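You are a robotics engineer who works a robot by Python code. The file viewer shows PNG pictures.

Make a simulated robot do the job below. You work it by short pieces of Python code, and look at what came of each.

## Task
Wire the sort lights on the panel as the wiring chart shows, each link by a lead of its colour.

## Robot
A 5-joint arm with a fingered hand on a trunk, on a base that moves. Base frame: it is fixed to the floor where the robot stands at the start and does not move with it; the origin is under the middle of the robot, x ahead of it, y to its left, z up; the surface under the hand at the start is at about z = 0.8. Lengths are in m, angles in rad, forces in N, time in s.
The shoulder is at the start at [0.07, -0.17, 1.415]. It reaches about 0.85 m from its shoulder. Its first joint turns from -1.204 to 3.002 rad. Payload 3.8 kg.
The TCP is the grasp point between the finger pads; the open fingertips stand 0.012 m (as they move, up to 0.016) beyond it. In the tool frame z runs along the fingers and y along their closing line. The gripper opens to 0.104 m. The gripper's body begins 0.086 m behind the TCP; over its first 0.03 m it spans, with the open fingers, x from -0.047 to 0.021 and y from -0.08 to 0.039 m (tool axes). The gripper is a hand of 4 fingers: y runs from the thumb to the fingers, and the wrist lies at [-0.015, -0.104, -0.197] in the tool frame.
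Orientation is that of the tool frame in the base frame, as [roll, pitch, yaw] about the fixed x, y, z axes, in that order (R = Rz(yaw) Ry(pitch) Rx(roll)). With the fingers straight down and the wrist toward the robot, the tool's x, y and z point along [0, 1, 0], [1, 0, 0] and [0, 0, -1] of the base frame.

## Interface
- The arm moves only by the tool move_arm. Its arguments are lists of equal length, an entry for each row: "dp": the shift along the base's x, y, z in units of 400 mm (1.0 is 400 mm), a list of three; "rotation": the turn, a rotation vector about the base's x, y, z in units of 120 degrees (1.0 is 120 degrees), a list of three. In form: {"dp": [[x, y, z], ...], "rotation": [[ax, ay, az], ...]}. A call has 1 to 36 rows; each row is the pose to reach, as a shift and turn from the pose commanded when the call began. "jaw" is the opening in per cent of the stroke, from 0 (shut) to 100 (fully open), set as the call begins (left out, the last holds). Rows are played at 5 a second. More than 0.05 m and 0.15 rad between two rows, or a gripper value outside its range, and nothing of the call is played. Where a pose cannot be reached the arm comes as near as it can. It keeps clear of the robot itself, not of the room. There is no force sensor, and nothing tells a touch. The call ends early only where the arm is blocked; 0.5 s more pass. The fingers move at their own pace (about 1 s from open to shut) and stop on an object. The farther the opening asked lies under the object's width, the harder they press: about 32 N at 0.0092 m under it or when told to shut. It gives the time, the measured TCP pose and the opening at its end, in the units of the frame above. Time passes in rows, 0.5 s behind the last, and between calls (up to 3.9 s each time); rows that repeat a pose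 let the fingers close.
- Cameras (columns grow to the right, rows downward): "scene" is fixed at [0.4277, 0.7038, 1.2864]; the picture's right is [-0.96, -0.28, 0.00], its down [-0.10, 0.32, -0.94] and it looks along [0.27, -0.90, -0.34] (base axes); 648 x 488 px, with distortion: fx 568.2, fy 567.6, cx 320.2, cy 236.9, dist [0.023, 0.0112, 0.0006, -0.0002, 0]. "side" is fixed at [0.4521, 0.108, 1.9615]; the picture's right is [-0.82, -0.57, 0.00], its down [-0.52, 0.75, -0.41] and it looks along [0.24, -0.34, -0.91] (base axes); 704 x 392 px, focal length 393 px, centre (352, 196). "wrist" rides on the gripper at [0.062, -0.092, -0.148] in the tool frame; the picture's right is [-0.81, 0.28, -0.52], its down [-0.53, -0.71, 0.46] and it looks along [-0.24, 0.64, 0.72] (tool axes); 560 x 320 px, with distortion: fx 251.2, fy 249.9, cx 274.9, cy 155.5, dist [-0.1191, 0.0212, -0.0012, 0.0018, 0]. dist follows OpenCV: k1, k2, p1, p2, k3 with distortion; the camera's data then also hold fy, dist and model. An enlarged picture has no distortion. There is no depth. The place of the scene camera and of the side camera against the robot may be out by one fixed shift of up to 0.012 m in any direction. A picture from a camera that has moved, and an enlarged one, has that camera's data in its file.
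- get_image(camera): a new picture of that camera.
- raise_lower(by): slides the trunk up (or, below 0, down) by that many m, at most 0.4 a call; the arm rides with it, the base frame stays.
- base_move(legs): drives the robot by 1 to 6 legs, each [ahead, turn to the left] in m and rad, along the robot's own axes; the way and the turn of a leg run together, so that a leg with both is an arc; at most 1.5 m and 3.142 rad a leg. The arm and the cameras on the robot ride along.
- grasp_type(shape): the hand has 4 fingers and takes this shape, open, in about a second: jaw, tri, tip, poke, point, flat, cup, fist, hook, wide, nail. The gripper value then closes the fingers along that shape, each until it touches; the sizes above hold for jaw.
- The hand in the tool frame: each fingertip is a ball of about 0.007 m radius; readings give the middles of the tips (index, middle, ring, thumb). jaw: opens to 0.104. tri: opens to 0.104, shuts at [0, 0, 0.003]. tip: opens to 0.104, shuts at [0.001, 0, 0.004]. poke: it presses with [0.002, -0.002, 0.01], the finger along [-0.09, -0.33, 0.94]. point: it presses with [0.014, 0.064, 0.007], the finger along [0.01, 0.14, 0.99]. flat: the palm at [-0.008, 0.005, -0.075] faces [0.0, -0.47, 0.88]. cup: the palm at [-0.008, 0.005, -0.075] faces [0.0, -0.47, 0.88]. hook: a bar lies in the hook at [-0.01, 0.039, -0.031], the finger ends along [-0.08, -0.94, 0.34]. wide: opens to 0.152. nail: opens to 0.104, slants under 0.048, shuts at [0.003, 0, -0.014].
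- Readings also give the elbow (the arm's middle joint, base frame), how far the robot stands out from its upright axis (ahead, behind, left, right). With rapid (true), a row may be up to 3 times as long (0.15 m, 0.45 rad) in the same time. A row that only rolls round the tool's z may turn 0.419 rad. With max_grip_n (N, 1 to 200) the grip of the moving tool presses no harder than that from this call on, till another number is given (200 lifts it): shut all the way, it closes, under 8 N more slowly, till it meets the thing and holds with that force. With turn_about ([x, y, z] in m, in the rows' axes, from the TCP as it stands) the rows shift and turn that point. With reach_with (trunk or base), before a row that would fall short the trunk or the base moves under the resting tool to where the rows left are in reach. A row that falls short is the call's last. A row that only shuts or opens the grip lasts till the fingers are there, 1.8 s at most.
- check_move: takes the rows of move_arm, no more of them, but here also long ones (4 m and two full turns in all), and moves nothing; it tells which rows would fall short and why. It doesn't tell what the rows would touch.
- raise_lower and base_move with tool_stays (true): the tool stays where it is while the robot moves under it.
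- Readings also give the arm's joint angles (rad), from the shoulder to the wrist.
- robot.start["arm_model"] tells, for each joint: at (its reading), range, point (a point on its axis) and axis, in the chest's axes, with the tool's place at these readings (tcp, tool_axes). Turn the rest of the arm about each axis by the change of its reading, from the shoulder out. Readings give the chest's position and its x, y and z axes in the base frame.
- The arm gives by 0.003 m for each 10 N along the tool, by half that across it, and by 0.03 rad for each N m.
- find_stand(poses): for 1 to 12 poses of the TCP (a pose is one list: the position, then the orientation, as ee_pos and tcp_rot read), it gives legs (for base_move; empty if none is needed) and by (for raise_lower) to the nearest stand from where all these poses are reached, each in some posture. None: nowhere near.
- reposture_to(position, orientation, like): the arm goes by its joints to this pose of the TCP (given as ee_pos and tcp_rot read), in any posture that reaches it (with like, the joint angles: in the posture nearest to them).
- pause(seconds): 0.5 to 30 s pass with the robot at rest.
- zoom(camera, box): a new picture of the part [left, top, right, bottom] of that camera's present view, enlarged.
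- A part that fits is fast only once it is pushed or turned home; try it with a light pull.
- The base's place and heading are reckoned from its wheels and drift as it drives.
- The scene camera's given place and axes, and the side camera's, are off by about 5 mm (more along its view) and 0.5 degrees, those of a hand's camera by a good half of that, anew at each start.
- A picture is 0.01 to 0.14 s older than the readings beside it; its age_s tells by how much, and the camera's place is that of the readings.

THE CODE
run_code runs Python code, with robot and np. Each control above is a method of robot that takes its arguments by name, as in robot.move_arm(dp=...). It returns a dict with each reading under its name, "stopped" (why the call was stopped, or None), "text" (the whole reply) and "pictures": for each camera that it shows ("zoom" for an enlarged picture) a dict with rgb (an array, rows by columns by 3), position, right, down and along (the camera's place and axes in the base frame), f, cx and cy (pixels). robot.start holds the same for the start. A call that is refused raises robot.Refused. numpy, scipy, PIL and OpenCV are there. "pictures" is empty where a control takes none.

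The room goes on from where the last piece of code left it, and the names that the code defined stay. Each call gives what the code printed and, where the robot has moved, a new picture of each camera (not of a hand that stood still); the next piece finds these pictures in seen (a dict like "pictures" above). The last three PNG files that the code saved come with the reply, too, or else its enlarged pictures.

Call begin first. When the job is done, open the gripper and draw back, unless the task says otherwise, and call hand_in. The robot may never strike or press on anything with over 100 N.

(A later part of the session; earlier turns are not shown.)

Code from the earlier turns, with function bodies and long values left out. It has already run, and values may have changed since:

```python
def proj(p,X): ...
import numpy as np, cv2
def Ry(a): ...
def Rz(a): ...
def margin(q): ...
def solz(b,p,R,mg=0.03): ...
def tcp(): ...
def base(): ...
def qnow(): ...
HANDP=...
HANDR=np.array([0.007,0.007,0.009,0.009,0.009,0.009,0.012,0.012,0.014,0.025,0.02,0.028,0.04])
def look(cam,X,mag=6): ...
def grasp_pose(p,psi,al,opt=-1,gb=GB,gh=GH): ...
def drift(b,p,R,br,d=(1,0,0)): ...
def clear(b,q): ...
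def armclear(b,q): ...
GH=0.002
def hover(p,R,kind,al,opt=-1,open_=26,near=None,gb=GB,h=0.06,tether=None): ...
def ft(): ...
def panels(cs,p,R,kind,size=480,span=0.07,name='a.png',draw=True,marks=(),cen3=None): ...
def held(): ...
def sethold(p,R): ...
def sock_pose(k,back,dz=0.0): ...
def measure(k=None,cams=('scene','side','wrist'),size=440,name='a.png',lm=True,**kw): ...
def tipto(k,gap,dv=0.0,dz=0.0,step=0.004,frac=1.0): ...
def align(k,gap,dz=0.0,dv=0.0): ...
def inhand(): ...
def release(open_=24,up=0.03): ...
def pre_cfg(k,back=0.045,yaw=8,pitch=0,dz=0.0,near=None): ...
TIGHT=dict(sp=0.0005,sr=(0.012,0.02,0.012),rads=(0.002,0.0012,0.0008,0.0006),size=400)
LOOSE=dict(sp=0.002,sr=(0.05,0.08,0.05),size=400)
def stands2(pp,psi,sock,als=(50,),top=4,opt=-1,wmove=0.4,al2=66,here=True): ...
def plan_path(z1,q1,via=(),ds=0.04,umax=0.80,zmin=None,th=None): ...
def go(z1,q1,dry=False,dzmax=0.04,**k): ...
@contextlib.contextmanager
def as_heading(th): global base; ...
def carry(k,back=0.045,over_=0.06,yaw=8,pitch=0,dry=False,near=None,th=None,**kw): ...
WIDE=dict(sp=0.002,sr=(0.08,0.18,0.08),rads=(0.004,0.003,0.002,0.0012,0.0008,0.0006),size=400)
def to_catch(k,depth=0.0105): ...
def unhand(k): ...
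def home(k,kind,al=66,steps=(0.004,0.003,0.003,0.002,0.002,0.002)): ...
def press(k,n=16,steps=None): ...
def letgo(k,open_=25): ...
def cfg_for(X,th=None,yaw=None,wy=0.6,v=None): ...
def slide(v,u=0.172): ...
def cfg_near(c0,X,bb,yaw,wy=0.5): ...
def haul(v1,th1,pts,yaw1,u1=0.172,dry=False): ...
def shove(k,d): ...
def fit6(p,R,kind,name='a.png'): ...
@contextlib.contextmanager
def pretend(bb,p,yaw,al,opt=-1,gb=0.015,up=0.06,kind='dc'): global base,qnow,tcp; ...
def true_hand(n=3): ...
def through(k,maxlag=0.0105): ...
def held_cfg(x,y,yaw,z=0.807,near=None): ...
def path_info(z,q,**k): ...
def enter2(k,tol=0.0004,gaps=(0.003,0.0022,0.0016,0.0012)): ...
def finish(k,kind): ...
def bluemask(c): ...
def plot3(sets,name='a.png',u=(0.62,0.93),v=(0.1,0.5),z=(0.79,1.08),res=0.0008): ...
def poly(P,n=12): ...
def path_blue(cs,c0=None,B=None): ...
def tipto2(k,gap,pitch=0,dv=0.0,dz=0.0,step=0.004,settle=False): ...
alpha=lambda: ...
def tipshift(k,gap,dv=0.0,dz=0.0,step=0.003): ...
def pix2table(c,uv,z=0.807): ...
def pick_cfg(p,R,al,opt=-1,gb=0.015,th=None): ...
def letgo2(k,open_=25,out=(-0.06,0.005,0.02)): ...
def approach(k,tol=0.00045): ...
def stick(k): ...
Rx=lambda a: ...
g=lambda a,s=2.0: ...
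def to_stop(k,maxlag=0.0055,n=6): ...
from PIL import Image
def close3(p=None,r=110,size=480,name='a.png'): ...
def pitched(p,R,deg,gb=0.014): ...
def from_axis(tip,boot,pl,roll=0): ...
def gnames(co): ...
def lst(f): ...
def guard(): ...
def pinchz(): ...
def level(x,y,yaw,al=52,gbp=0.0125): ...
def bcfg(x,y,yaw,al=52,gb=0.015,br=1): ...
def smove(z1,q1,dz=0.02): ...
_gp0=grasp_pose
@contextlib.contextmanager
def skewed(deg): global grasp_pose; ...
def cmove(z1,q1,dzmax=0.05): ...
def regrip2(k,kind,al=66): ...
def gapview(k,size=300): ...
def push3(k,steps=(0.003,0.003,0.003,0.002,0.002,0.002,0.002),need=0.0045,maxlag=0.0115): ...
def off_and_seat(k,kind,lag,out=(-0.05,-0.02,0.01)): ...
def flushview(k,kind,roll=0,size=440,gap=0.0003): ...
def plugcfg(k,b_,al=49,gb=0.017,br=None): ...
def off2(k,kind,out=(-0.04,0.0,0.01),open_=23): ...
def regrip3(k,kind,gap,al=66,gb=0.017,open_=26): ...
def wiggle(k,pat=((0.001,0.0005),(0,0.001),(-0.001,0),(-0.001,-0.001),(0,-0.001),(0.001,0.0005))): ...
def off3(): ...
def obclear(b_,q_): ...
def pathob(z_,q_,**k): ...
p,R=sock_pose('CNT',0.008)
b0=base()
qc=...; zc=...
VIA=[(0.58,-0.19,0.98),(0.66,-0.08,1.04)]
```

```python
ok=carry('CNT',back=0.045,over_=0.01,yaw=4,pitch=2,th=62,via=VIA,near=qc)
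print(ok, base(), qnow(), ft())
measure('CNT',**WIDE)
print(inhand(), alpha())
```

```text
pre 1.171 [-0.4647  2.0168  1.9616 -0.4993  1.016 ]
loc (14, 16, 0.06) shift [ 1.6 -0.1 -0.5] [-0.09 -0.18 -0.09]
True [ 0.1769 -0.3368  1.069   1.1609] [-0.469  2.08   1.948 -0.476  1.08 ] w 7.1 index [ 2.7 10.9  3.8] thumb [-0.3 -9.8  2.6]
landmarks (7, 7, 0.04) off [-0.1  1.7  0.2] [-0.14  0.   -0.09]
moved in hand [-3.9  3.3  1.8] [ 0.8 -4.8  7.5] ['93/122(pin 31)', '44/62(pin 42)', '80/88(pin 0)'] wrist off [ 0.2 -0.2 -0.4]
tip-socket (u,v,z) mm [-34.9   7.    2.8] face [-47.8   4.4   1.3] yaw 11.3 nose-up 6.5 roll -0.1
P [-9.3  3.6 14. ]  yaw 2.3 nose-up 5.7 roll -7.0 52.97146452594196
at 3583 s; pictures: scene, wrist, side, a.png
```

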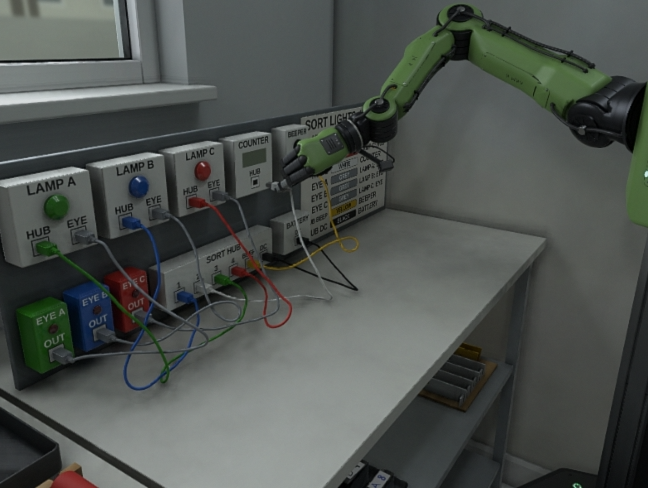

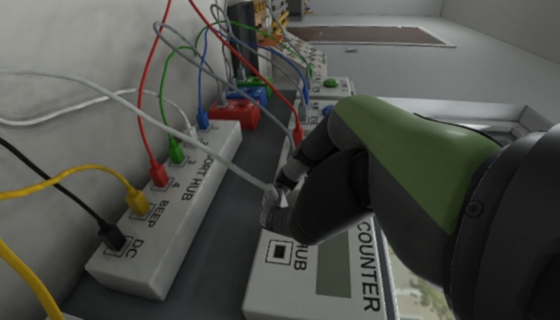

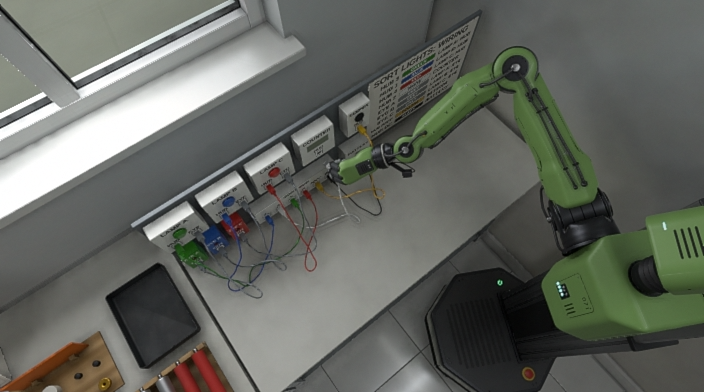

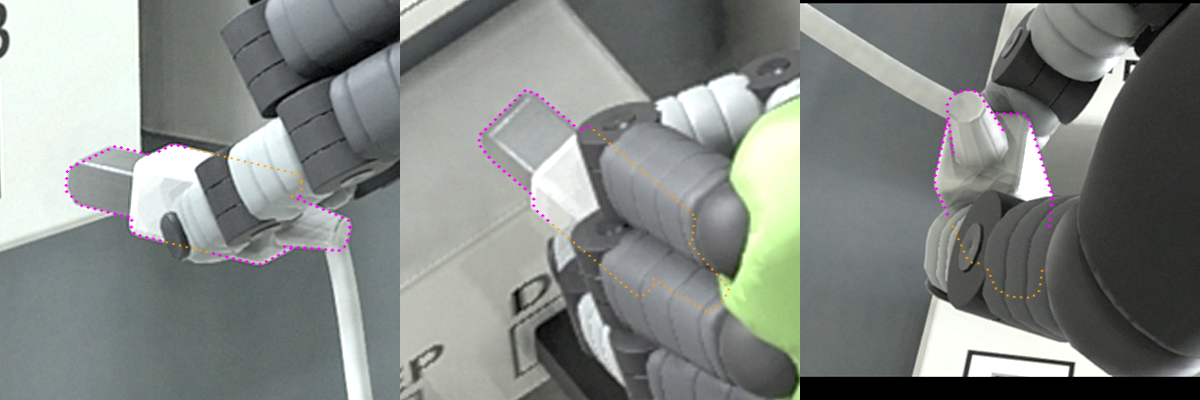

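```python
robot.pause(seconds=1.0)
print(ft())
measure('CNT',**LOOSE)
measure('CNT',**TIGHT)
print(inhand(), alpha())
lst(approach); lst(align); lst(stick); lst(to_stop)
p,R=sock_pose('CNT',0.008)
b0=base()
for thd in np.arange(54,72,2):
    b=np.array([b0[0],b0[1],np.radians(thd)])
    S=solz(b,p,R,0.03)
    print(thd,[(round(s[0],3),s[1].round(2).tolist(),round(clear(np.r_[b,s[0]],s[1]),3), round(drift(np.r_[b,s[0]],p,R,s[2]),2)) for s in S])
```

```text
w 7.1 index [ 2.7 10.9  3.8] thumb [-0.3 -9.8  2.6]
landmarks (7, 7, 0.02) off [ 0.1  1.7 -0.1] [-0.04 -0.04  0.  ]
moved in hand [-0.4  0.   0.1] [ 0.8 -1.   0.7] ['94/122(pin 31)', '43/61(pin 38)', '76/82(pin 0)'] wrist off [ 0.1 -0.1 -0.1]
tip-socket (u,v,z) mm [-35.2   7.3   3.1] face [-48.    4.6   1.3] yaw 12.0 nose-up 7.8 roll 0.6
landmarks (7, 7, 0.02) off [ 0.1  1.7 -0.1] [-0.04 -0.04 -0.  ]
moved in hand [-0.1 -0.   0.2] [0.7 0.1 0.1] ['98/121(pin 31)', '47/61(pin 42)', '77/83(pin 0)'] wrist off [ 0.1 -0.1 -0.1]
tip-socket (u,v,z) mm [-35.4   7.3   3.3] face [-48.2   4.6   1.5] yaw 12.0 nose-up 7.9 roll 1.3
P [-9.2  3.8 13.5]  yaw 3.0 nose-up 6.9 roll -5.7 52.97146452594196

2: align + NULL k 0.012 call pop_top quiet + NULL measure k build_tuple build_map TIGHT dict_merge call_function_ex pop_top line + NULL k 'aligned' call pop_top 
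3: tipto + NULL k 0.008 call pop_top quiet + NULL measure k build_tuple build_map TIGHT dict_merge call_function_ex pop_top line + NULL k '8' call pop_top 
4: np abs + NULL|self tiperr + NULL k call 1 None binary_slice call max + NULL|self call 0.0025 bool(>) to L1 print + NULL 'off' call pop_top False 
5: (0.0052, 0.0038, 0.0027, 0.002) get_iter to L6 =>gap 
6: tipshift + NULL k, gap call pop_top quiet + NULL measure k build_tuple build_map FINE dict_merge call_function_ex pop_top line + NULL k 'near' call pop_top tiperr + NULL k call =>e 
7: np abs + NULL|self e 1 None binary_slice call max + NULL|self call 0.0016 bool(>) to L3 print + NULL 'jump' call pop_top pop_top False 
8: abs + NULL e 1 binary_subscr call tol bool(<) to L4 to L2 abs + NULL e 2 binary_subscr call 1.5 tol * bool(<) to L5 to L2 pop_top True 
5: end_for pop_top 
9: abs + NULL e 1 binary_subscr call 1.6 tol * < copy to_bool to L7 pop_top abs + NULL e 2 binary_subscr call 2 tol * < return_value

69: DIM HD 'kind' binary_subscr binary_subscr 'pl' binary_subscr =>pl best_cfg + NULL build_list sock_pose + NULL k, pl 0.7 * call list_extend qnow + NULL call list_append INTRINSIC_LIST_TO_TUPLE call_function_ex unpack_sequence z, q base + NULL call =>b HD 'P' binary_subscr pl HD 'R' binary_subscr None None build_slice 0 build_tuple binary_subscr * + =>pt HD 'R' binary_subscr T =>R 
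70: abs + NULL z, b 3 binary_subscr - call 0.004 bool(>) to L3 
71: int + NULL np ceil + NULL|self abs + NULL z, b 3 binary_subscr - call 0.012 / call call =>n 
72: range + NULL n call get_iter to L2 =>i 
73: z base + NULL call 3 binary_subscr - n, i - / =>d tcp + NULL call 0 binary_subscr tcp + NULL call 1 binary_subscr pt @ + =>t trunk + NULL d call pop_top tcp + NULL call 0 binary_subscr tcp + NULL call 1 binary_subscr pt @ + =>t2 
74: nudge + NULL t, t2 - rvec + NULL R hand + NULL call 1 binary_subscr T @ call n, i - / pt call pop_top to L1 
72: end_for pop_top 
75: tipto + NULL k, gap dv, dz call pop_top None

11: tipshift + NULL k -0.0045 0.002 ('step',) call_kw pop_top 0.0045 HD 'cmd' store_subscr quiet + NULL measure k build_tuple 'axis' SP k binary_subscr build_map LOOSE dict_merge call_function_ex pop_top line + NULL k 'entered' call pop_top print + NULL ft + NULL call call pop_top tiperr + NULL k call =>e 
12: e 0 binary_subscr 0.0017 > copy to_bool to L1 pop_top np hypot + NULL|self e 1 binary_subscr e 2 binary_subscr call 0.0014 < return_value

2: range + NULL n call get_iter to L3 =>i 
3: shove + NULL k 0.002 call pop_top tiperr + NULL k call =>e 
4: e 0 binary_subscr 0.008 bool(>) to L2 HD 'cmd' binary_subscr e 0 binary_subscr - maxlag bool(>) to L2 to L1 pop_top to L4 
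2: end_for pop_top 
5: tiperr + NULL k call 0 binary_subscr return_value
54 []
56 [(0.735, [2.16, 0.33, 0.46, -1.56, -1.17], np.float64(-0.031), np.float64(1.8)), (1.179, [-0.73, 2.48, 1.73, -0.4, 1.63], np.float64(0.012), np.float64(0.81))]
58 [(0.738, [2.12, 0.37, 0.56, -1.62, -1.17], np.float64(-0.036), np.float64(1.05)), (1.197, [-0.74, 2.4, 1.74, -0.44, 1.58], np.float64(0.012), np.float64(0.82))]
60 [(0.742, [2.09, 0.41, 0.65, -1.67, -1.18], np.float64(-0.038), np.float64(0.82)), (1.213, [-0.75, 2.33, 1.75, -0.47, 1.52], np.float64(0.012), np.float64(0.81))]
62 [(0.746, [2.06, 0.45, 0.72, -1.71, -1.19], np.float64(-0.039), np.float64(0.71)), (1.228, [-0.74, 2.24, 1.76, -0.49, 1.46], np.float64(0.012), np.float64(0.81))]
64 [(0.75, [2.04, 0.48, 0.78, -1.75, -1.2], np.float64(-0.039), np.float64(0.65)), (1.242, [-0.74, 2.16, 1.76, -0.51, 1.39], np.float64(0.012), np.float64(0.8))]
66 [(0.753, [2.02, 0.52, 0.83, -1.78, -1.21], np.float64(-0.039), np.float64(0.62)), (1.256, [-0.73, 2.07, 1.76, -0.53, 1.32], np.float64(0.012), np.float64(0.81))]
68 [(0.757, [2.01, 0.56, 0.88, -1.81, -1.22], np.float64(-0.038), np.float64(0.62)), (1.271, [-0.71, 1.97, 1.76, -0.55, 1.25], np.float64(0.012), np.float64(0.84))]
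70 [(0.761, [2.0, 0.6, 0.92, -1.83, -1.23], np.float64(-0.037), np.float64(0.63)), (1.287, [-0.69, 1.87, 1.75, -0.55, 1.16], np.float64(0.012), np.float64(0.95))]
at 3589 s; pictures: scene, wrist, side, a.png
```

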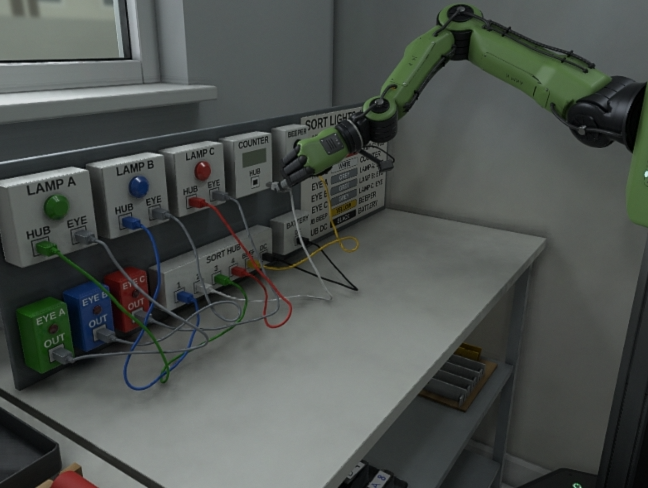

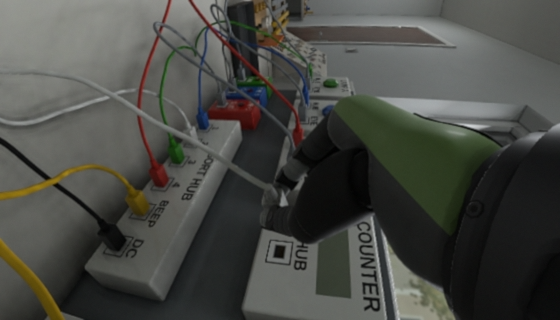

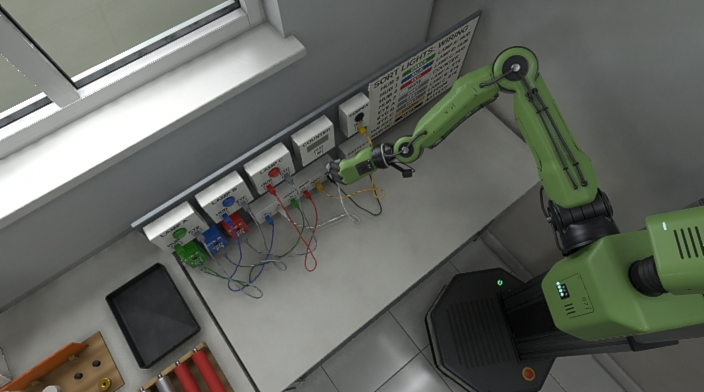

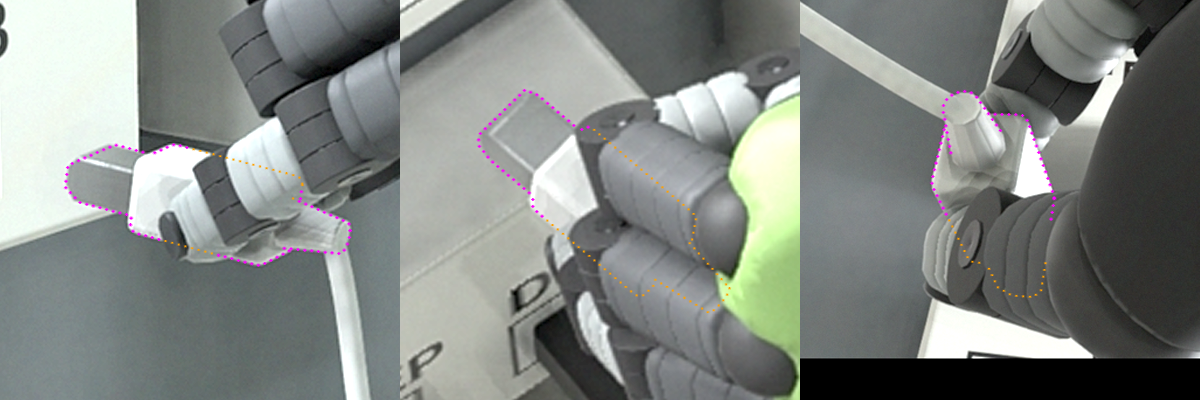

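```python
align('CNT',0.030)
measure('CNT',**LOOSE)
measure('CNT',**TIGHT)
print(inhand(), alpha(), base(), qnow(), ft())
```

```text
landmarks (13, 13, 0.04) off [-0.4  0.  -0.1] [-0.13 -0.15  0.07]
moved in hand [-0.8  1.5  1.4] [ 1.2 -2.7  2.4] ['42/72(pin 8)', '11/14(pin 11)', '60/88(pin 4)'] wrist off [-0.1  0.  -0.2]
tip-socket (u,v,z) mm [-32.8   0.7   1.6] face [-46.   -0.1   0.8] yaw 3.2 nose-up 3.3 roll 1.8
landmarks (13, 13, 0.03) off [-0.5  0.2 -0.2] [-0.12 -0.15  0.07]
moved in hand [-0.6  0.3  0.1] [-0.1 -0.4  1.3] ['41/75(pin 8)', '10/15(pin 10)', '64/88(pin 4)'] wrist off [-0.2 -0.  -0.1]
tip-socket (u,v,z) mm [-33.6   1.3   1.8] face [-46.8   0.3   1. ] yaw 4.5 nose-up 3.7 roll 1.7
P [-9.1  5.7 11.5]  yaw 7.1 nose-up 9.6 roll -5.2 45.480406840374066 [ 0.1766 -0.3377  1.069   1.224 ] [-0.716  2.269  1.899 -0.611  1.468] w 6.3 index [ 0.7 10.3  4.1] thumb [-0.3 -9.8  3.2]
at 3608 s; pictures: scene, wrist, side, a.png
```

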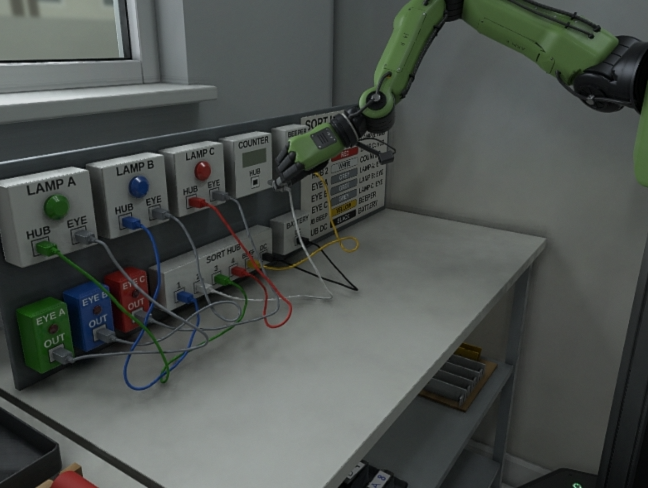

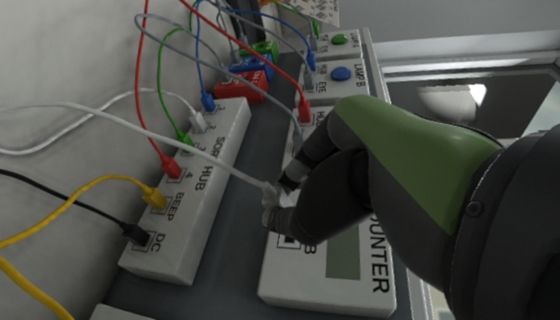

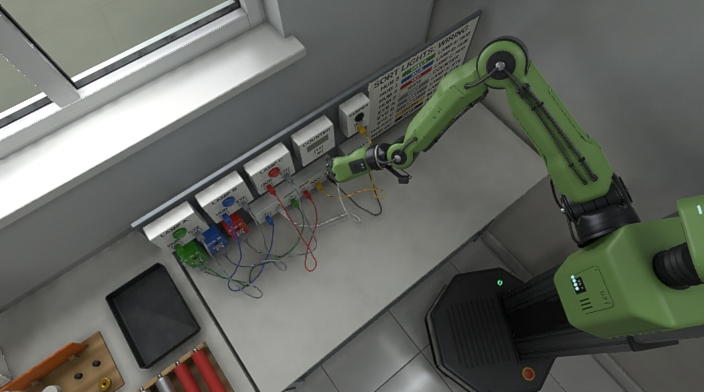

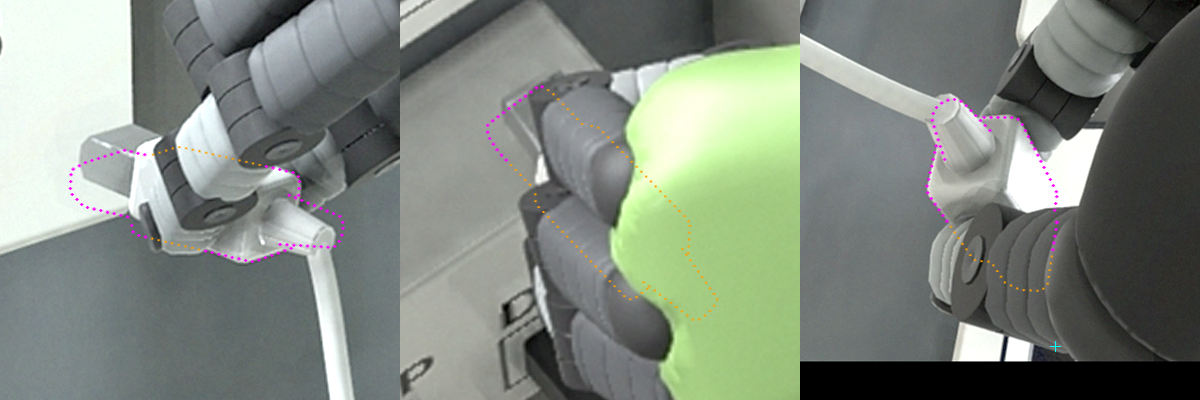

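```python
close3()
print(ft())
lst(ft); lst(inhand); lst(alpha); lst(panels)
```

```text
w 6.3 index [ 0.7 10.3  4.1] thumb [-0.3 -9.8  3.2]

2: np array + NULL|self ST 'fingertips' binary_subscr call 1000.0 * =>T 'w %.1f index %s thumb %s' ST 'grip_width' binary_subscr 1000.0 * T 0 binary_subscr round + NULL|self 1 call T 3 binary_subscr round + NULL|self 1 call build_tuple % return_value

2: 'P ' np round + NULL|self HD 'P' binary_subscr 1000.0 * 1 call str format_simple '  ' ang + NULL grip_R + NULL 0 np radians + NULL|self HD 'al' binary_subscr call -1 call HD 'R' binary_subscr @ call str format_simple build_string return_value

9: np degrees + NULL|self np arccos + NULL|self tcp + NULL call 1 binary_subscr (2, 2) binary_subscr unary_negative call call return_value

26: PAN clear + NULL|self call pop_top build_list =>ims 
27: cs get_iter extended_arg to L14 =>c 
28: c 'f' binary_subscr p, c 'position' binary_subscr - c 'along' binary_subscr @ / pxm, size span, pxm * / =>s proj + NULL c, cen3 to L2 p 0.01 R None None build_slice 0 build_tuple binary_subscr * - to L3 cen3 call =>cen 
29: np array + NULL|self s 0 size 2 / s, cen 0 binary_subscr * - build_list 0 s, size 2 / s, cen 1 binary_subscr * - build_list build_list call =>A cv2 warpAffine + NULL|self np asarray + NULL|self c 'rgb' binary_subscr call astype + NULL|self np uint8 call A, size size build_tuple cv2 INTER_CUBIC ('flags',) call_kw =>im 
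30: 255 np clip + NULL|self im max + NULL 50 np percentile + NULL|self im 97 call call / 0 1 call 0.8 ** * astype + NULL|self np uint8 call =>im 
31: draw to_bool extended_arg to L11 
32: outline + NULL c, p R, kind 0.0012 ('step',) call_kw unpack_sequence =>O =>_ 
33: O get_iter extended_arg to L10 =>o 
34: A None None build_slice None 2 build_slice build_tuple binary_subscr o 4 6 binary_slice @ A None None build_slice 2 build_tuple binary_subscr + =>x c get + NULL|self 'mask' call =>m m None is_op copy to_bool to L5 pop_top m int + NULL np clip + NULL|self o 5 binary_subscr 0 m shape 0 binary_subscr 1 - call call int + NULL np clip + NULL|self o 4 binary_subscr 0 m shape 1 binary_subscr 1 - call call build_tuple binary_subscr 0 == =>hid 
35: cv2 circle + NULL|self im int + NULL x 0 binary_subscr 16 * call int + NULL x 1 binary_subscr 16 * call build_tuple hid to_bool to L6 8 to L7 15 hid to_bool to L8 (255, 160, 0) to L9 (255, 0, 255) -1 cv2 LINE_AA 4 call pop_top extended_arg to L4 
33: end_for pop_top 
36: marks get_iter to L13 =>X 
37: A None None build_slice None 2 build_slice build_tuple binary_subscr proj + NULL c X call @ A None None build_slice 2 build_tuple binary_subscr + =>x cv2 drawMarker + NULL|self im int + NULL round + NULL x 0 binary_subscr call call int + NULL round + NULL x 1 binary_subscr call call build_tuple (0, 255, 255) cv2 MARKER_CROSS 11 1 call pop_top to L12 
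36: end_for pop_top 
38: PAN append + NULL|self c, A size build_tuple call pop_top ims append + NULL|self im call pop_top extended_arg to L1 
27: end_for pop_top 
39: name to_bool to L15 save + NULL ims, name call pop_top 
40: ims return_value
at 3613 s; pictures: a.png
```

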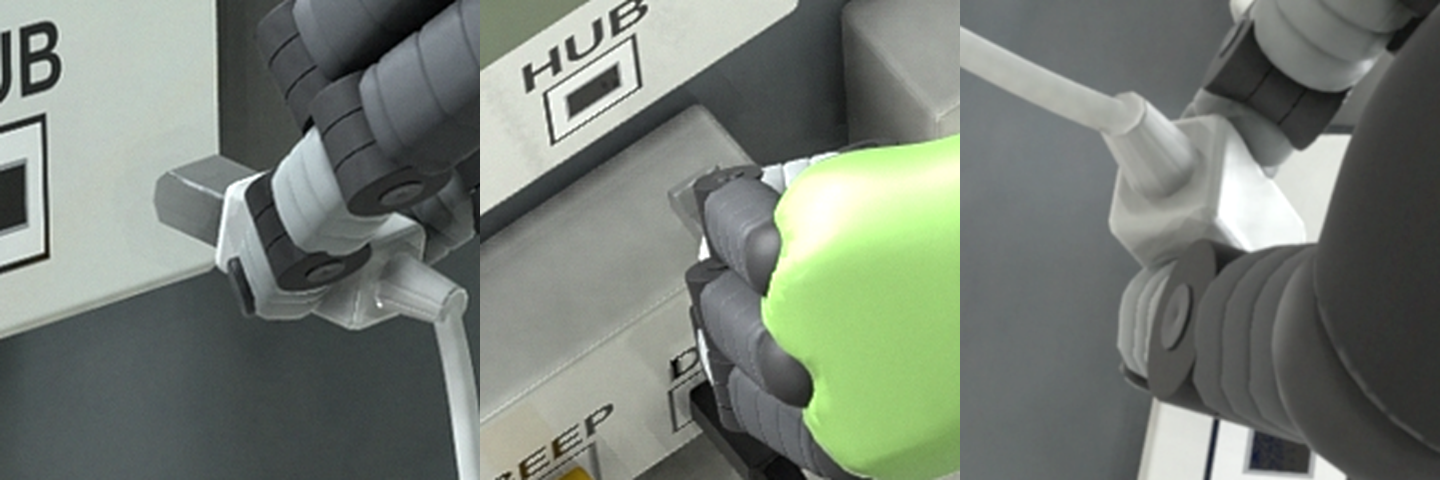

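```python
p_,R_=held()
c_=p_-0.012*R_[:,0]
Rn_=Ry(np.radians(-11))@Rz(np.radians(-3))@R_
sethold(c_+0.012*Rn_[:,0],Rn_)
measure('CNT',**WIDE)
measure('CNT',**LOOSE)
print(inhand(), alpha())
```

```text
landmarks (13, 13, 0.03) off [-0.5  0.2 -0.2] [-0.12 -0.16  0.06]
moved in hand [-0.6 -1.3  0.9] [-2.7 -0.4  0.2] ['100/121(pin 30)', '10/23(pin 10)', '89/100(pin 7)'] wrist off [ 0.2 -0.1 -0. ]
tip-socket (u,v,z) mm [-34.6  -1.1   7.6] face [-47.3  -1.7   4.2] yaw 2.5 nose-up 15.0 roll -1.4
landmarks (13, 13, 0.03) off [-0.5  0.2 -0.2] [-0.12 -0.15  0.07]
moved in hand [-0.4 -0.3 -0.2] [ 0.2 -0.5 -1. ] ['90/120(pin 24)', '10/25(pin 10)', '86/100(pin 5)'] wrist off [ 0.1  0.1 -0. ]
tip-socket (u,v,z) mm [-35.   -1.5   7.6] face [-47.7  -1.8   4. ] yaw 1.4 nose-up 15.5 roll -1.2
P [-10.6   3.7   8.4]  yaw 5.5 nose-up 21.7 roll -8.2 45.480406840374066
at 3619 s; pictures: a.png
```

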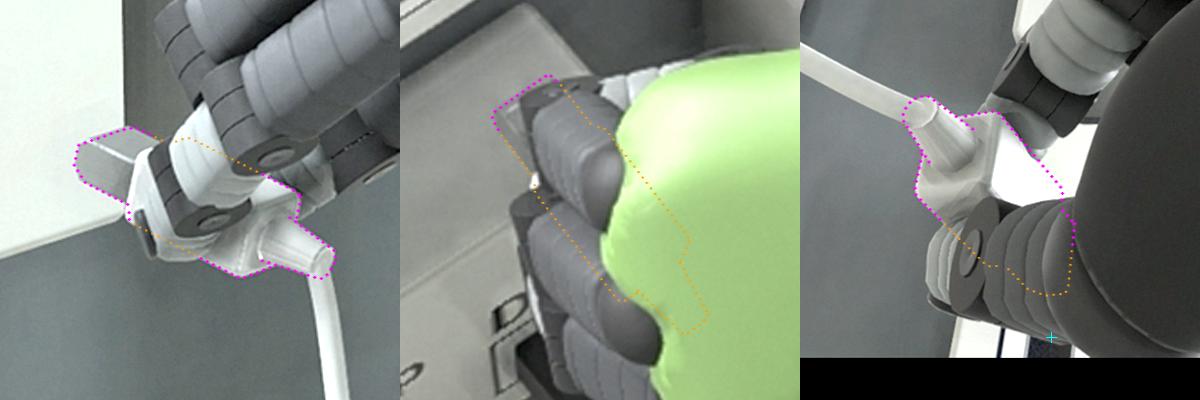

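```python
b0=base()
for back in (0.008,0.005):
  p,R=sock_pose('CNT',back)
  print('alpha',np.degrees(np.arccos(-R[2,2])))
  for thd in np.arange(54,80,3):
    b=np.array([b0[0],b0[1],np.radians(thd)])
    S=[s for s in solz(b,p,R,0.03) if s[0]>0.93]
    print(thd,[(round(s[0],3),s[1].round(2).tolist(),round(float(clear(np.r_[b,s[0]],s[1])),4), round(float(drift(np.r_[b,s[0]],p,R,s[2])),2)) for s in S])
print(HANDP, HANDR)
lst(shove); lst(tipto); lst(tipshift); lst(regrip3); lst(off2); lst(off3); lst(letgo)
```

```text
alpha 30.06918966224333
54 []
57 [(1.178, [-0.72, 2.43, 1.56, -0.04, 1.78], -0.0013, 1.12)]
60 [(1.216, [-0.75, 2.32, 1.58, -0.11, 1.7], -0.0013, 1.21)]
63 [(1.248, [-0.77, 2.2, 1.59, -0.16, 1.62], -0.0013, 1.31)]
66 [(1.276, [-0.78, 2.09, 1.59, -0.2, 1.54], -0.0013, 1.46)]
69 [(1.303, [-0.78, 1.97, 1.58, -0.22, 1.46], -0.0013, 1.72)]
72 [(1.328, [-0.77, 1.85, 1.56, -0.24, 1.38], -0.0013, 2.27)]
75 [(1.354, [-0.75, 1.73, 1.53, -0.24, 1.29], -0.0013, 3.9)]
78 []
alpha 30.06918966224333
54 []
57 [(1.175, [-0.72, 2.43, 1.54, -0.02, 1.78], -0.0043, 1.15)]
60 [(1.214, [-0.75, 2.32, 1.57, -0.1, 1.7], -0.0043, 1.24)]
63 [(1.246, [-0.77, 2.2, 1.58, -0.15, 1.62], -0.0043, 1.34)]
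66 [(1.275, [-0.78, 2.09, 1.58, -0.19, 1.55], -0.0043, 1.5)]
69 [(1.301, [-0.78, 1.98, 1.57, -0.21, 1.47], -0.0043, 1.77)]
72 [(1.327, [-0.77, 1.86, 1.55, -0.23, 1.38], -0.0043, 2.33)]
75 [(1.353, [-0.76, 1.74, 1.52, -0.23, 1.29], -0.0043, 3.95)]
78 []
[[ 0.      0.0145  0.004 ]
 [ 0.     -0.0145  0.003 ]
 [ 0.      0.04   -0.03  ]
 [ 0.     -0.035  -0.035 ]
 [-0.03    0.01   -0.033 ]
 [-0.03    0.035  -0.035 ]
 [-0.035   0.03   -0.085 ]
 [ 0.012   0.03   -0.085 ]
 [ 0.01   -0.04   -0.08  ]
 [ 0.01   -0.06   -0.13  ]
 [-0.04   -0.05   -0.13  ]
 [ 0.062  -0.092  -0.148 ]
 [-0.015  -0.0714 -0.1533]] [0.007 0.007 0.009 0.009 0.009 0.009 0.012 0.012 0.014 0.025 0.02  0.028 0.04 ]

3: Rot from_matrix + NULL|self held + NULL call 1 binary_subscr call as_euler + NULL|self 'ZYX' call unpack_sequence y_, p_ =>_ nudge + NULL d -0.15 d * np clip + NULL|self 0.02 y_ * -0.001 0.001 call + 0.1 d * np clip + NULL|self -0.02 p_ * -0.001 0.001 call + build_list HD 'P' binary_subscr 0.002 1 ('pt', 'step', 'hold') call_kw pop_top 
4: HD 'cmd' copy copy binary_subscr d += swap swap store_subscr quiet + NULL measure k build_tuple 'axis' SP k binary_subscr build_map LOOSE dict_merge call_function_ex pop_top line + NULL k 'cmd %.1f' HD 'cmd' binary_subscr 1000.0 * % call pop_top print + NULL '   ' ft + NULL call call pop_top None

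67: HD 'P' binary_subscr DIM HD 'kind' binary_subscr binary_subscr 'pl' binary_subscr HD 'R' binary_subscr None None build_slice 0 build_tuple binary_subscr * + =>pt hand + NULL call unpack_sequence p0, R0 nudge + NULL SP k binary_subscr gap unary_negative dv, dz build_list + p0, R0 pt @ + - frac rvec + NULL HD 'R' binary_subscr T R0 T @ call * pt, step ('step',) call_kw pop_top None

3: HD 'P' binary_subscr DIM HD 'kind' binary_subscr binary_subscr 'pl' binary_subscr HD 'R' binary_subscr None None build_slice 0 build_tuple binary_subscr * + =>pt nudge + NULL np array + NULL|self gap unary_negative dv, dz build_list call tiperr + NULL k call - pt, step ('pt', 'step') call_kw pop_top None

2: grasp_pose + NULL SP k binary_subscr np array + NULL|self gap 0 0 build_list call - 0 np radians + NULL|self al call -1 gb 0.0 call unpack_sequence gp_, gR_ 
3: np zeros + NULL|self 3 call =>off true_hand + NULL call =>t_ 
4: t_ to L1 t_ 2 binary_subscr 0 binary_subscr 4 bool(>=) to L1 t_ 0 binary_subscr =>off 
5: best_cfg + NULL gp_, off - np array + NULL|self build_list (0.004, 0, 0) list_extend call - gR_ qnow + NULL call call unpack_sequence z_, q_ 
6: solve5 + NULL np r_ base + NULL call None 3 binary_slice z_ build_tuple binary_subscr q_, gp_ off - np array + NULL|self build_list (0.024, 0, 0) list_extend call - gR_ call unpack_sequence qb, _ 
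7: jaw + NULL open_ call pop_top cmove + NULL z_ 0.02 + qb 0.015 call pop_top cmove + NULL z_, qb 0.015 call pop_top 
8: PK update + NULL|self SP k binary_subscr np array + NULL|self gap 0 0 build_list call - np eye + NULL|self 3 call kind, gp_ gR_, al off ('p', 'R', 'kind', 'gp', 'gR', 'al', 'off') call_kw pop_top 
9: (0.014, 0.005, 0, 0, 0) get_iter extended_arg to L7 =>back 
10: true_hand + NULL call =>t_ 
11: t_ to L3 t_ 2 binary_subscr 0 binary_subscr 4 bool(>=) to L3 t_ 0 binary_subscr PK 'off' store_subscr 
12: gp_ np array + NULL|self back unary_negative 0 0.0004 build_list call + tcp + NULL call 0 binary_subscr - PK 'off' binary_subscr - =>e_ 
13: print + NULL 'err' np round + NULL|self e_ 1000 * 1 call t_ to L4 None to L5 t_ 2 binary_subscr call pop_top 
14: back 0 bool(==) to L6 np abs + NULL|self e_ 1 None binary_slice call max + NULL|self call 0.0007 bool(<) to L6 abs + NULL e_ 0 binary_subscr call 0.0015 bool(<) to L6 pop_top None 
15: nudge + NULL e_ np array + NULL|self build_list (0.9, 0.9, 0.9) list_extend call * rvec + NULL gR_ tcp + NULL call 1 binary_subscr T @ call 0.004 ('step',) call_kw pop_top extended_arg to L2 
9: end_for pop_top None

3: max + NULL 0 HD 'cmd' binary_subscr tiperr + NULL k call 0 binary_subscr - 0.004 - call =>lag 
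4: lag 0.001 bool(>) to L1 nudge + NULL np array + NULL|self lag unary_negative 0.15 lag * -0.1 lag * build_list call HD 'P' binary_subscr 0.002 ('pt', 'step') call_kw pop_top 
5: jaw + NULL open_ 4 call pop_top nudge + NULL np array + NULL|self build_list (-0.022, 0, 0.018) list_extend call 0.006 ('step',) call_kw pop_top lift + NULL 0.025 call pop_top nudge + NULL np array + NULL|self out call 0.01 ('step',) call_kw pop_top USED add + NULL|self k call pop_top None

2: max + NULL 0 HD 'lag' binary_subscr 0.003 - call =>lag 
3: nudge + NULL np array + NULL|self lag unary_negative 0.15 lag * -0.1 lag * build_list call HD 'P' binary_subscr 0.002 ('pt', 'step') call_kw pop_top 
4: jaw + NULL 24 4 call pop_top nudge + NULL np array + NULL|self build_list (-0.024, 0, 0.01) list_extend call 0.006 ('step',) call_kw pop_top lift + NULL 0.035 call pop_top nudge + NULL np array + NULL|self build_list (-0.03, 0, 0.01) list_extend call 0.01 ('step',) call_kw pop_top None

12: max + NULL 0 HD 'cmd' binary_subscr tiperr + NULL k call 0 binary_subscr - 0.004 - call =>lag 
13: lag 0.001 bool(>) to L1 nudge + NULL lag unary_negative 0.15 lag * -0.1 lag * build_list HD 'P' binary_subscr 0.002 ('pt', 'step') call_kw pop_top 
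14: jaw + NULL open_ 4 call pop_top nudge + NULL build_list (-0.01, 0, 0.014) list_extend 0.006 ('step',) call_kw pop_top lift + NULL 0.03 call pop_top nudge + NULL build_list (-0.025, -0.025, 0.005) list_extend 0.01 ('step',) call_kw pop_top USED add + NULL|self k call pop_top None
at 3619 s; pictures: none, as the robot has not moved
```

```python
c=look('side',np.array([0.70,-0.05,0.82]),2.5)
im=np.ascontiguousarray(g(c['rgb']))
for u in np.arange(0.55,0.86,0.05):
    for v in np.arange(-0.3,0.21,0.05):
        x=proj(c,np.array([u,v,0.8]))
        cv2.circle(im,(int(x[0]),int(x[1])),2,(255,0,255),-1)
        if abs(round(u*100)%10)==0 and abs(round(v*100)%10)==0: cv2.putText(im,'%d,%d'%(round(u*100),round(v*100)),(int(x[0])+2,int(x[1])-2),0,0.35,(0,0,255),1)
Image.fromarray(im).resize((im.shape[1]*2,im.shape[0]*2),Image.LANCZOS).save('a.png')
```

```text
at 3623 s; pictures: a.png
```

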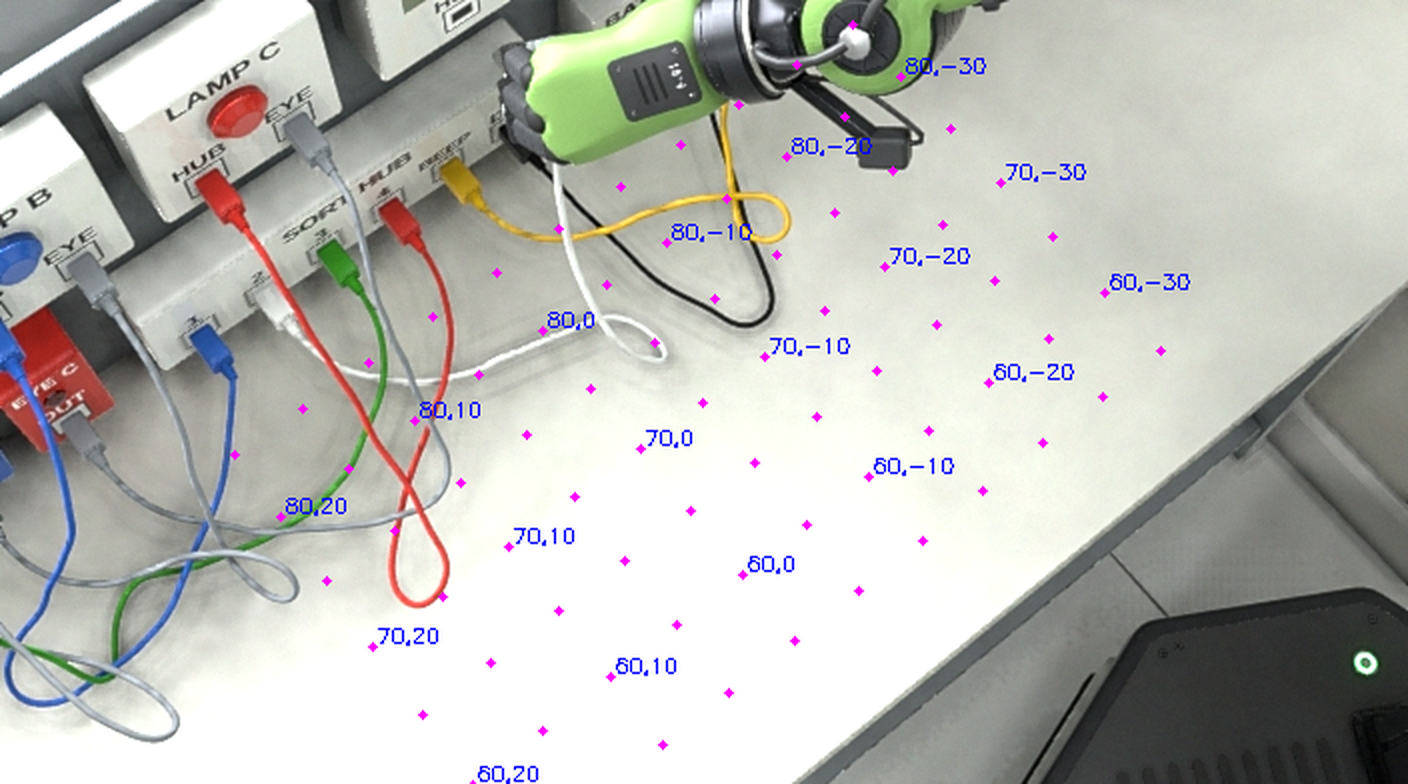

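```python
lst(grasp_pose); lst(_gp0); lst(pick_cfg); lst(hover); lst(obclear); lst(pinchz); lst(release)
b0=base(); res=[]
for x in (0.58,0.62,0.66):
  for y in (-0.15,-0.10,-0.05,0.0,0.05):
    for yw in range(0,140,15):
      gp_,gR_=grasp_pose(np.array([x,y,0.807]),np.radians(yw),np.radians(54),-1,0.019)
      for thd in (55,61,67,73,80):
        b=np.array([b0[0],b0[1],np.radians(thd)])
        for s in solz(b,gp_,gR_,0.12):
            if s[0]<0.96 or s[2]!=1: continue
            bb=np.r_[b,s[0]]
            res.append((x,y,yw,thd,round(s[0],3),s[1].round(2).tolist(),round(float(armclear(bb,s[1])),3),round(float(obclear(bb,s[1])),3),round(float(margin(s[1])),2)))
res.sort(key=lambda r:(r[2],-r[7]))
print(len(res))
for yw in range(0,140,15):
    rr=[r for r in res if r[2]==yw and r[6]>0.02 and r[7]>0.03]
    print(yw,len(rr))
    for r in rr[:5]: print('   ',r)
```

```text
4: grip_R + NULL psi, al opt call =>R np array + NULL|self p 0 binary_subscr gb np cos + NULL|self psi call * - p 1 binary_subscr gb np sin + NULL|self psi call * - p 2 binary_subscr gh + build_list call c, c R PC @ - R build_tuple return_value

4: grip_R + NULL psi, al opt call =>R np array + NULL|self p 0 binary_subscr gb np cos + NULL|self psi call * - p 1 binary_subscr gb np sin + NULL|self psi call * - p 2 binary_subscr gh + build_list call c, c R PC @ - R build_tuple return_value

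2: base + NULL call None 3 binary_slice copy + NULL|self call =>b 
3: th to L1 np radians + NULL|self th call b 2 store_subscr 
4: grasp_pose + NULL p np radians + NULL|self yawd + NULL R call call np radians + NULL|self al call opt, gb GH call unpack_sequence gp, gR 
5: solz + NULL b, gp gR 0.04 call get_iter x swap build_list swap get_iter to L8 x, x 3 binary_subscr 2 binary_subscr 0.88 bool(>) to L3 to L2 0.93 x 0 binary_subscr swap copy bool(<) to L5 1.462 bool(<) to L4 to L2 to L6 pop_top to L2 clear + NULL np r_ b, x 0 binary_subscr build_tuple binary_subscr x 1 binary_subscr call -0.001 bool(>) to L7 to L2 x list_append to L2 end_for pop_top =>s =>x 
6: max + NULL s <code object <lambda> at 0x7f7400861790, file "code191", line 6> make_function ('key',) call_kw None 2 binary_slice return_value 
None: swap pop_top 
5: swap =>x reraise
near 
7: np radians + NULL|self yawd + NULL R call call =>psi grasp_pose + NULL p, psi np radians + NULL|self al call opt, gb GH call unpack_sequence gp, gR base + NULL call None 3 binary_slice =>b 
8: solz + NULL b, gp gR 0.04 call get_iter x swap build_list swap get_iter to L7 x, x 3 binary_subscr 2 binary_subscr 0.88 bool(>) to L2 to L1 0.93 x 0 binary_subscr swap copy bool(<) to L4 1.462 bool(<) to L3 to L1 to L5 pop_top to L1 clear + NULL np r_ b, x 0 binary_subscr build_tuple binary_subscr x 1 binary_subscr call -0.001 bool(>) to L6 to L1 x list_append to L1 end_for pop_top =>s =>x 
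9: s to_bool to L8 RuntimeError + NULL 'no pick solution' call raise_varargs 
10: near to L9 max + NULL s <code object <lambda> at 0x7f7400861630, file "<string>", line 10> make_function ('key',) call_kw to L10 min + NULL s near build_tuple <code object <lambda> at 0x7f7400803cf0, file "<string>", line 10> make_function closure ('key',) call_kw None 2 binary_slice unpack_sequence =>z =>q 
11: print + NULL 'pick cfg' round + NULL z 3 call q armclear + NULL np r_ b z build_tuple binary_subscr q call call pop_top PK update + NULL|self p, R kind, gp gR, al opt z q ('p', 'R', 'kind', 'gp', 'gR', 'al', 'opt', 'z', 'q') call_kw pop_top 
12: jaw + NULL open_ call pop_top 
13: z h + 1.484 bool(<) to L12 go + NULL z h + q build_tuple build_map gk dict_merge call_function_ex to_bool to L11 load_assertion_error raise_varargs to L13 
15: 1.48 =>z2 solve5 + NULL np r_ b z2 build_tuple binary_subscr q gp 0 0 h build_list + gR call unpack_sequence =>q2 =>_ go + NULL z2 q2 build_tuple build_map gk dict_merge call_function_ex to_bool to L13 load_assertion_error raise_varargs 
16: cmove + NULL z 0.022 + q call to_bool to L14 load_assertion_error raise_varargs 
17: hand_off + NULL p, R kind call unpack_sequence =>off =>cw =>p2 =>qq true_hand + NULL call =>t 
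18: t to L15 print + NULL 'landmarks' t 2 binary_subscr np round + NULL|self t 0 binary_subscr 1000.0 * 1 call call pop_top 
19: qq 0 binary_subscr 0.6 bool(<) to L16 np linalg norm + NULL|self off call 0.006 bool(>) to L19 print + NULL 'plug view poor' off 1000.0 * call pop_top t to L17 t 0 binary_subscr to L18 np zeros + NULL|self 3 call =>off to L20 
20: t to L20 t 2 binary_subscr 0 binary_subscr 4 bool(>=) to L20 off t 0 binary_subscr + 2 / =>off 
21: off PK 'off' store_subscr print + NULL 'off' off 1000.0 * qq perr + NULL gp build_list (0, 0, 0.022) list_extend + gR call call pop_top 
22: over2 + NULL cw p2 R, kind tips + NULL call 0.08 300 ('span', 'size') call_kw build_list ('scene', 'side') get_iter c swap build_list swap get_iter to L22 =>c over2 + NULL look + NULL c p build_list (0, 0, 0.01) list_extend + call p, R kind tips + NULL call off + 0.08 300 ('span', 'size') call_kw list_append to L21 end_for pop_top swap =>c + return_value 
None: swap pop_top 
8: swap =>x reraise 
None: swap pop_top 
22: swap =>c reraise

8: FK + NULL b_, q_ call unpack_sequence p_, R_ unpack_sequence S_, E_ =>W_ 
9: np vstack + NULL|self p_ HANDP R_ T @ + W_ build_list (0, 0.25, 0.5, 0.75) get_iter s_ swap build_list swap get_iter to L2 s_, E_ s_, W_ E_ - * + list_append to L1 end_for pop_top swap =>s_ build_list call =>P_ np r_ HANDR 0.057 0.058 build_list 4 * build_tuple binary_subscr =>r_ 
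10: float + NULL np linalg norm + NULL|self P_ None None build_slice None build_tuple binary_subscr OB None binary_subscr - 2 ('axis',) call_kw r_ None None build_slice None build_tuple binary_subscr - min + NULL|self call call return_value 
None: swap pop_top 
9: swap =>s_ reraise

2: held + NULL call unpack_sequence p_, R_ p_ 0.015 R_ None None build_slice 0 build_tuple binary_subscr * - 2 binary_subscr return_value

5: jaw + NULL open_ 4 call pop_top lift + NULL up call pop_top None
Traceback (most recent call last):
  File "code397", line 12, in <module>
    res.append((x,y,yw,thd,round(s[0],3),s[1].round(2).tolist(),round(float(armclear(bb,s[1])),3),round(float(obclear(bb,s[1])),3),round(float(margin(s[1])),2)))
                                                                      ~~~~~^^^^^^^^^^^^^^^^^^^
TypeError: only length-1 arrays can be converted to Python scalars
at 3623 s; pictures: none, as the robot has not moved
```

```python
lst(armclear)
res=[]
for x in (0.58,0.62,0.66):
  for y in (-0.15,-0.10,-0.05,0.0,0.05):
    for yw in range(0,140,15):
      gp_,gR_=grasp_pose(np.array([x,y,0.807]),np.radians(yw),np.radians(54),-1,0.019)
      for thd in (55,61,67,73,80):
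        b=np.array([b0[0],b0[1],np.radians(thd)])
        for s in solz(b,gp_,gR_,0.12):
            if s[0]<0.96 or s[2]!=1: continue
            bb=np.r_[b,s[0]]
            res.append((x,y,yw,thd,round(s[0],3),s[1].round(2).tolist(),round(float(np.min(armclear(bb,s[1]))),3),round(float(obclear(bb,s[1])),3),round(float(margin(s[1])),2)))
res.sort(key=lambda r:(r[2],-r[7]))
print(len(res), GH)
for yw in range(0,140,15):
    rr=[r for r in res if r[2]==yw and r[6]>0.015 and r[7]>0.03]
    print(yw,len(rr))
    for r in rr[:5]: print('   ',r)
```

```text
15: FK + NULL b, q call unpack_sequence p, R unpack_sequence S, E =>W np linspace + NULL|self 0 1 5 call None None build_slice None build_tuple binary_subscr =>s 
16: np round + NULL|self envd + NULL p HANDP 2 None binary_slice R T @ + call HANDR 2 None binary_slice - min + NULL|self call envd + NULL S, s E, S - * + call 0.07 - min + NULL|self call envd + NULL E, s None 4 binary_slice W, E - * + call 0.058 - min + NULL|self call envd + NULL W call 0.057 - build_list 3 call return_value
92 0.002
0 0
15 0
30 0
45 1
    (0.62, 0.05, 45, 73, 1.031, [-0.47, 1.71, 2.38, -0.58, 0.43], 0.02, 0.108, 0.13)
60 2
    (0.66, -0.05, 60, 55, 0.968, [-0.34, 1.93, 2.22, 0.13, 0.41], 0.02, 0.052, 0.3)
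    (0.66, 0.0, 60, 61, 0.974, [-0.36, 1.91, 2.18, 0.07, 0.44], 0.02, 0.047, 0.34)
75 5
    (0.58, -0.1, 75, 55, 1.081, [-0.66, 1.73, 2.25, 0.24, -0.07], 0.02, 0.122, 0.26)
    (0.62, -0.1, 75, 55, 1.081, [-0.64, 1.74, 2.12, 0.38, -0.05], 0.02, 0.085, 0.4)
    (0.62, -0.05, 75, 61, 1.082, [-0.62, 1.71, 2.09, 0.32, -0.0], 0.02, 0.065, 0.42)
    (0.66, -0.1, 75, 55, 1.069, [-0.6, 1.77, 1.99, 0.52, -0.01], 0.02, 0.046, 0.53)
    (0.66, -0.05, 75, 61, 1.075, [-0.6, 1.73, 1.96, 0.46, 0.02], 0.02, 0.037, 0.56)
90 9
    (0.62, -0.15, 90, 55, 1.119, [-0.8, 1.79, 1.9, 0.76, -0.29], 0.02, 0.097, 0.35)
    (0.58, -0.1, 90, 55, 1.049, [-0.61, 1.88, 2.11, 0.6, -0.08], 0.02, 0.09, 0.4)
    (0.62, -0.1, 90, 55, 1.035, [-0.58, 1.9, 1.97, 0.74, -0.04], 0.02, 0.068, 0.54)
    (0.62, -0.1, 90, 61, 1.122, [-0.78, 1.74, 1.88, 0.71, -0.24], 0.02, 0.068, 0.37)
    (0.66, -0.15, 90, 55, 1.099, [-0.76, 1.82, 1.77, 0.9, -0.23], 0.02, 0.068, 0.4)
105 10
    (0.58, -0.15, 105, 55, 1.092, [-0.81, 1.95, 1.91, 0.91, -0.35], 0.02, 0.083, 0.34)
    (0.58, -0.15, 105, 61, 1.153, [-0.97, 1.82, 1.83, 0.89, -0.49], 0.02, 0.083, 0.19)
    (0.62, -0.15, 105, 55, 1.072, [-0.77, 1.97, 1.78, 1.06, -0.31], 0.02, 0.07, 0.38)
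    (0.62, -0.15, 105, 61, 1.14, [-0.93, 1.84, 1.69, 1.03, -0.45], 0.02, 0.07, 0.22)
    (0.62, -0.15, 105, 67, 1.183, [-1.03, 1.71, 1.61, 1.04, -0.54], 0.02, 0.07, 0.12)
120 2
    (0.58, -0.15, 120, 55, 1.035, [-0.75, 2.13, 1.82, 1.21, -0.38], 0.02, 0.031, 0.4)
    (0.58, -0.15, 120, 61, 1.124, [-0.99, 2.02, 1.72, 1.12, -0.56], 0.02, 0.031, 0.17)
135 0
at 3623 s; pictures: none, as the robot has not moved
```

```python
LP=np.array([0.605,-0.07,0.807]); LR=Rz(np.radians(78))
zl,ql=pick_cfg(LP,LR,54,-1,0.012)
print(zl,ql)
VIA=[(0.78,-0.04,1.035),(0.66,-0.055,1.02),(0.61,-0.075,0.94)]
pathob(zl+0.05,ql,via=VIA)
```

```text
1.102887595162641 [-0.6808  1.6854  2.0827  0.3624 -0.0911]
clear 0.048 ob [0.11 0.12 0.13 0.14 0.15 0.14 0.13 0.12 0.1  0.09]
[[ 0.81  0.77  0.74  0.7   0.67  0.64  0.63  0.61  0.61  0.6 ]
 [-0.04 -0.04 -0.04 -0.05 -0.05 -0.06 -0.07 -0.08 -0.08 -0.08]
 [ 1.03  1.03  1.03  1.03  1.02  1.    0.96  0.93  0.9   0.86]]
lean [43, 41, 39, 38, 37, 38, 39, 43, 48, 53]
z [1.23 1.25 1.26 1.27 1.27 1.26 1.24 1.22 1.19 1.15]
margin [0.36 0.44 0.42 0.38 0.36 0.36 0.37 0.38 0.41 0.43]
at 3623 s; pictures: none, as the robot has not moved
```

```python
ok=go(zl+0.05,ql,via=VIA)
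print(ok,tcp()[0],ft())
measure(None,**WIDE)
print(inhand(),alpha(),held()[0])
```

```text
True [ 0.6021 -0.0847  0.8615] w 5.2 index [0.9 9.1 4. ] thumb [ -3.2 -10.8   3. ]
moved in hand [ 0.2 -0.  -0.6] [-4. -2.  2.] ['32/50(pin 24)', '39/94(pin 29)', '29/48(pin 5)'] wrist off [-0.7 -0.4 -0.1]
P [-10.1   3.6   8.7]  yaw 8.5 nose-up 17.9 roll -10.6 53.743582412850216 [ 0.6002 -0.0714  0.8642]
at 3646 s; pictures: scene, wrist, side, a.png
```

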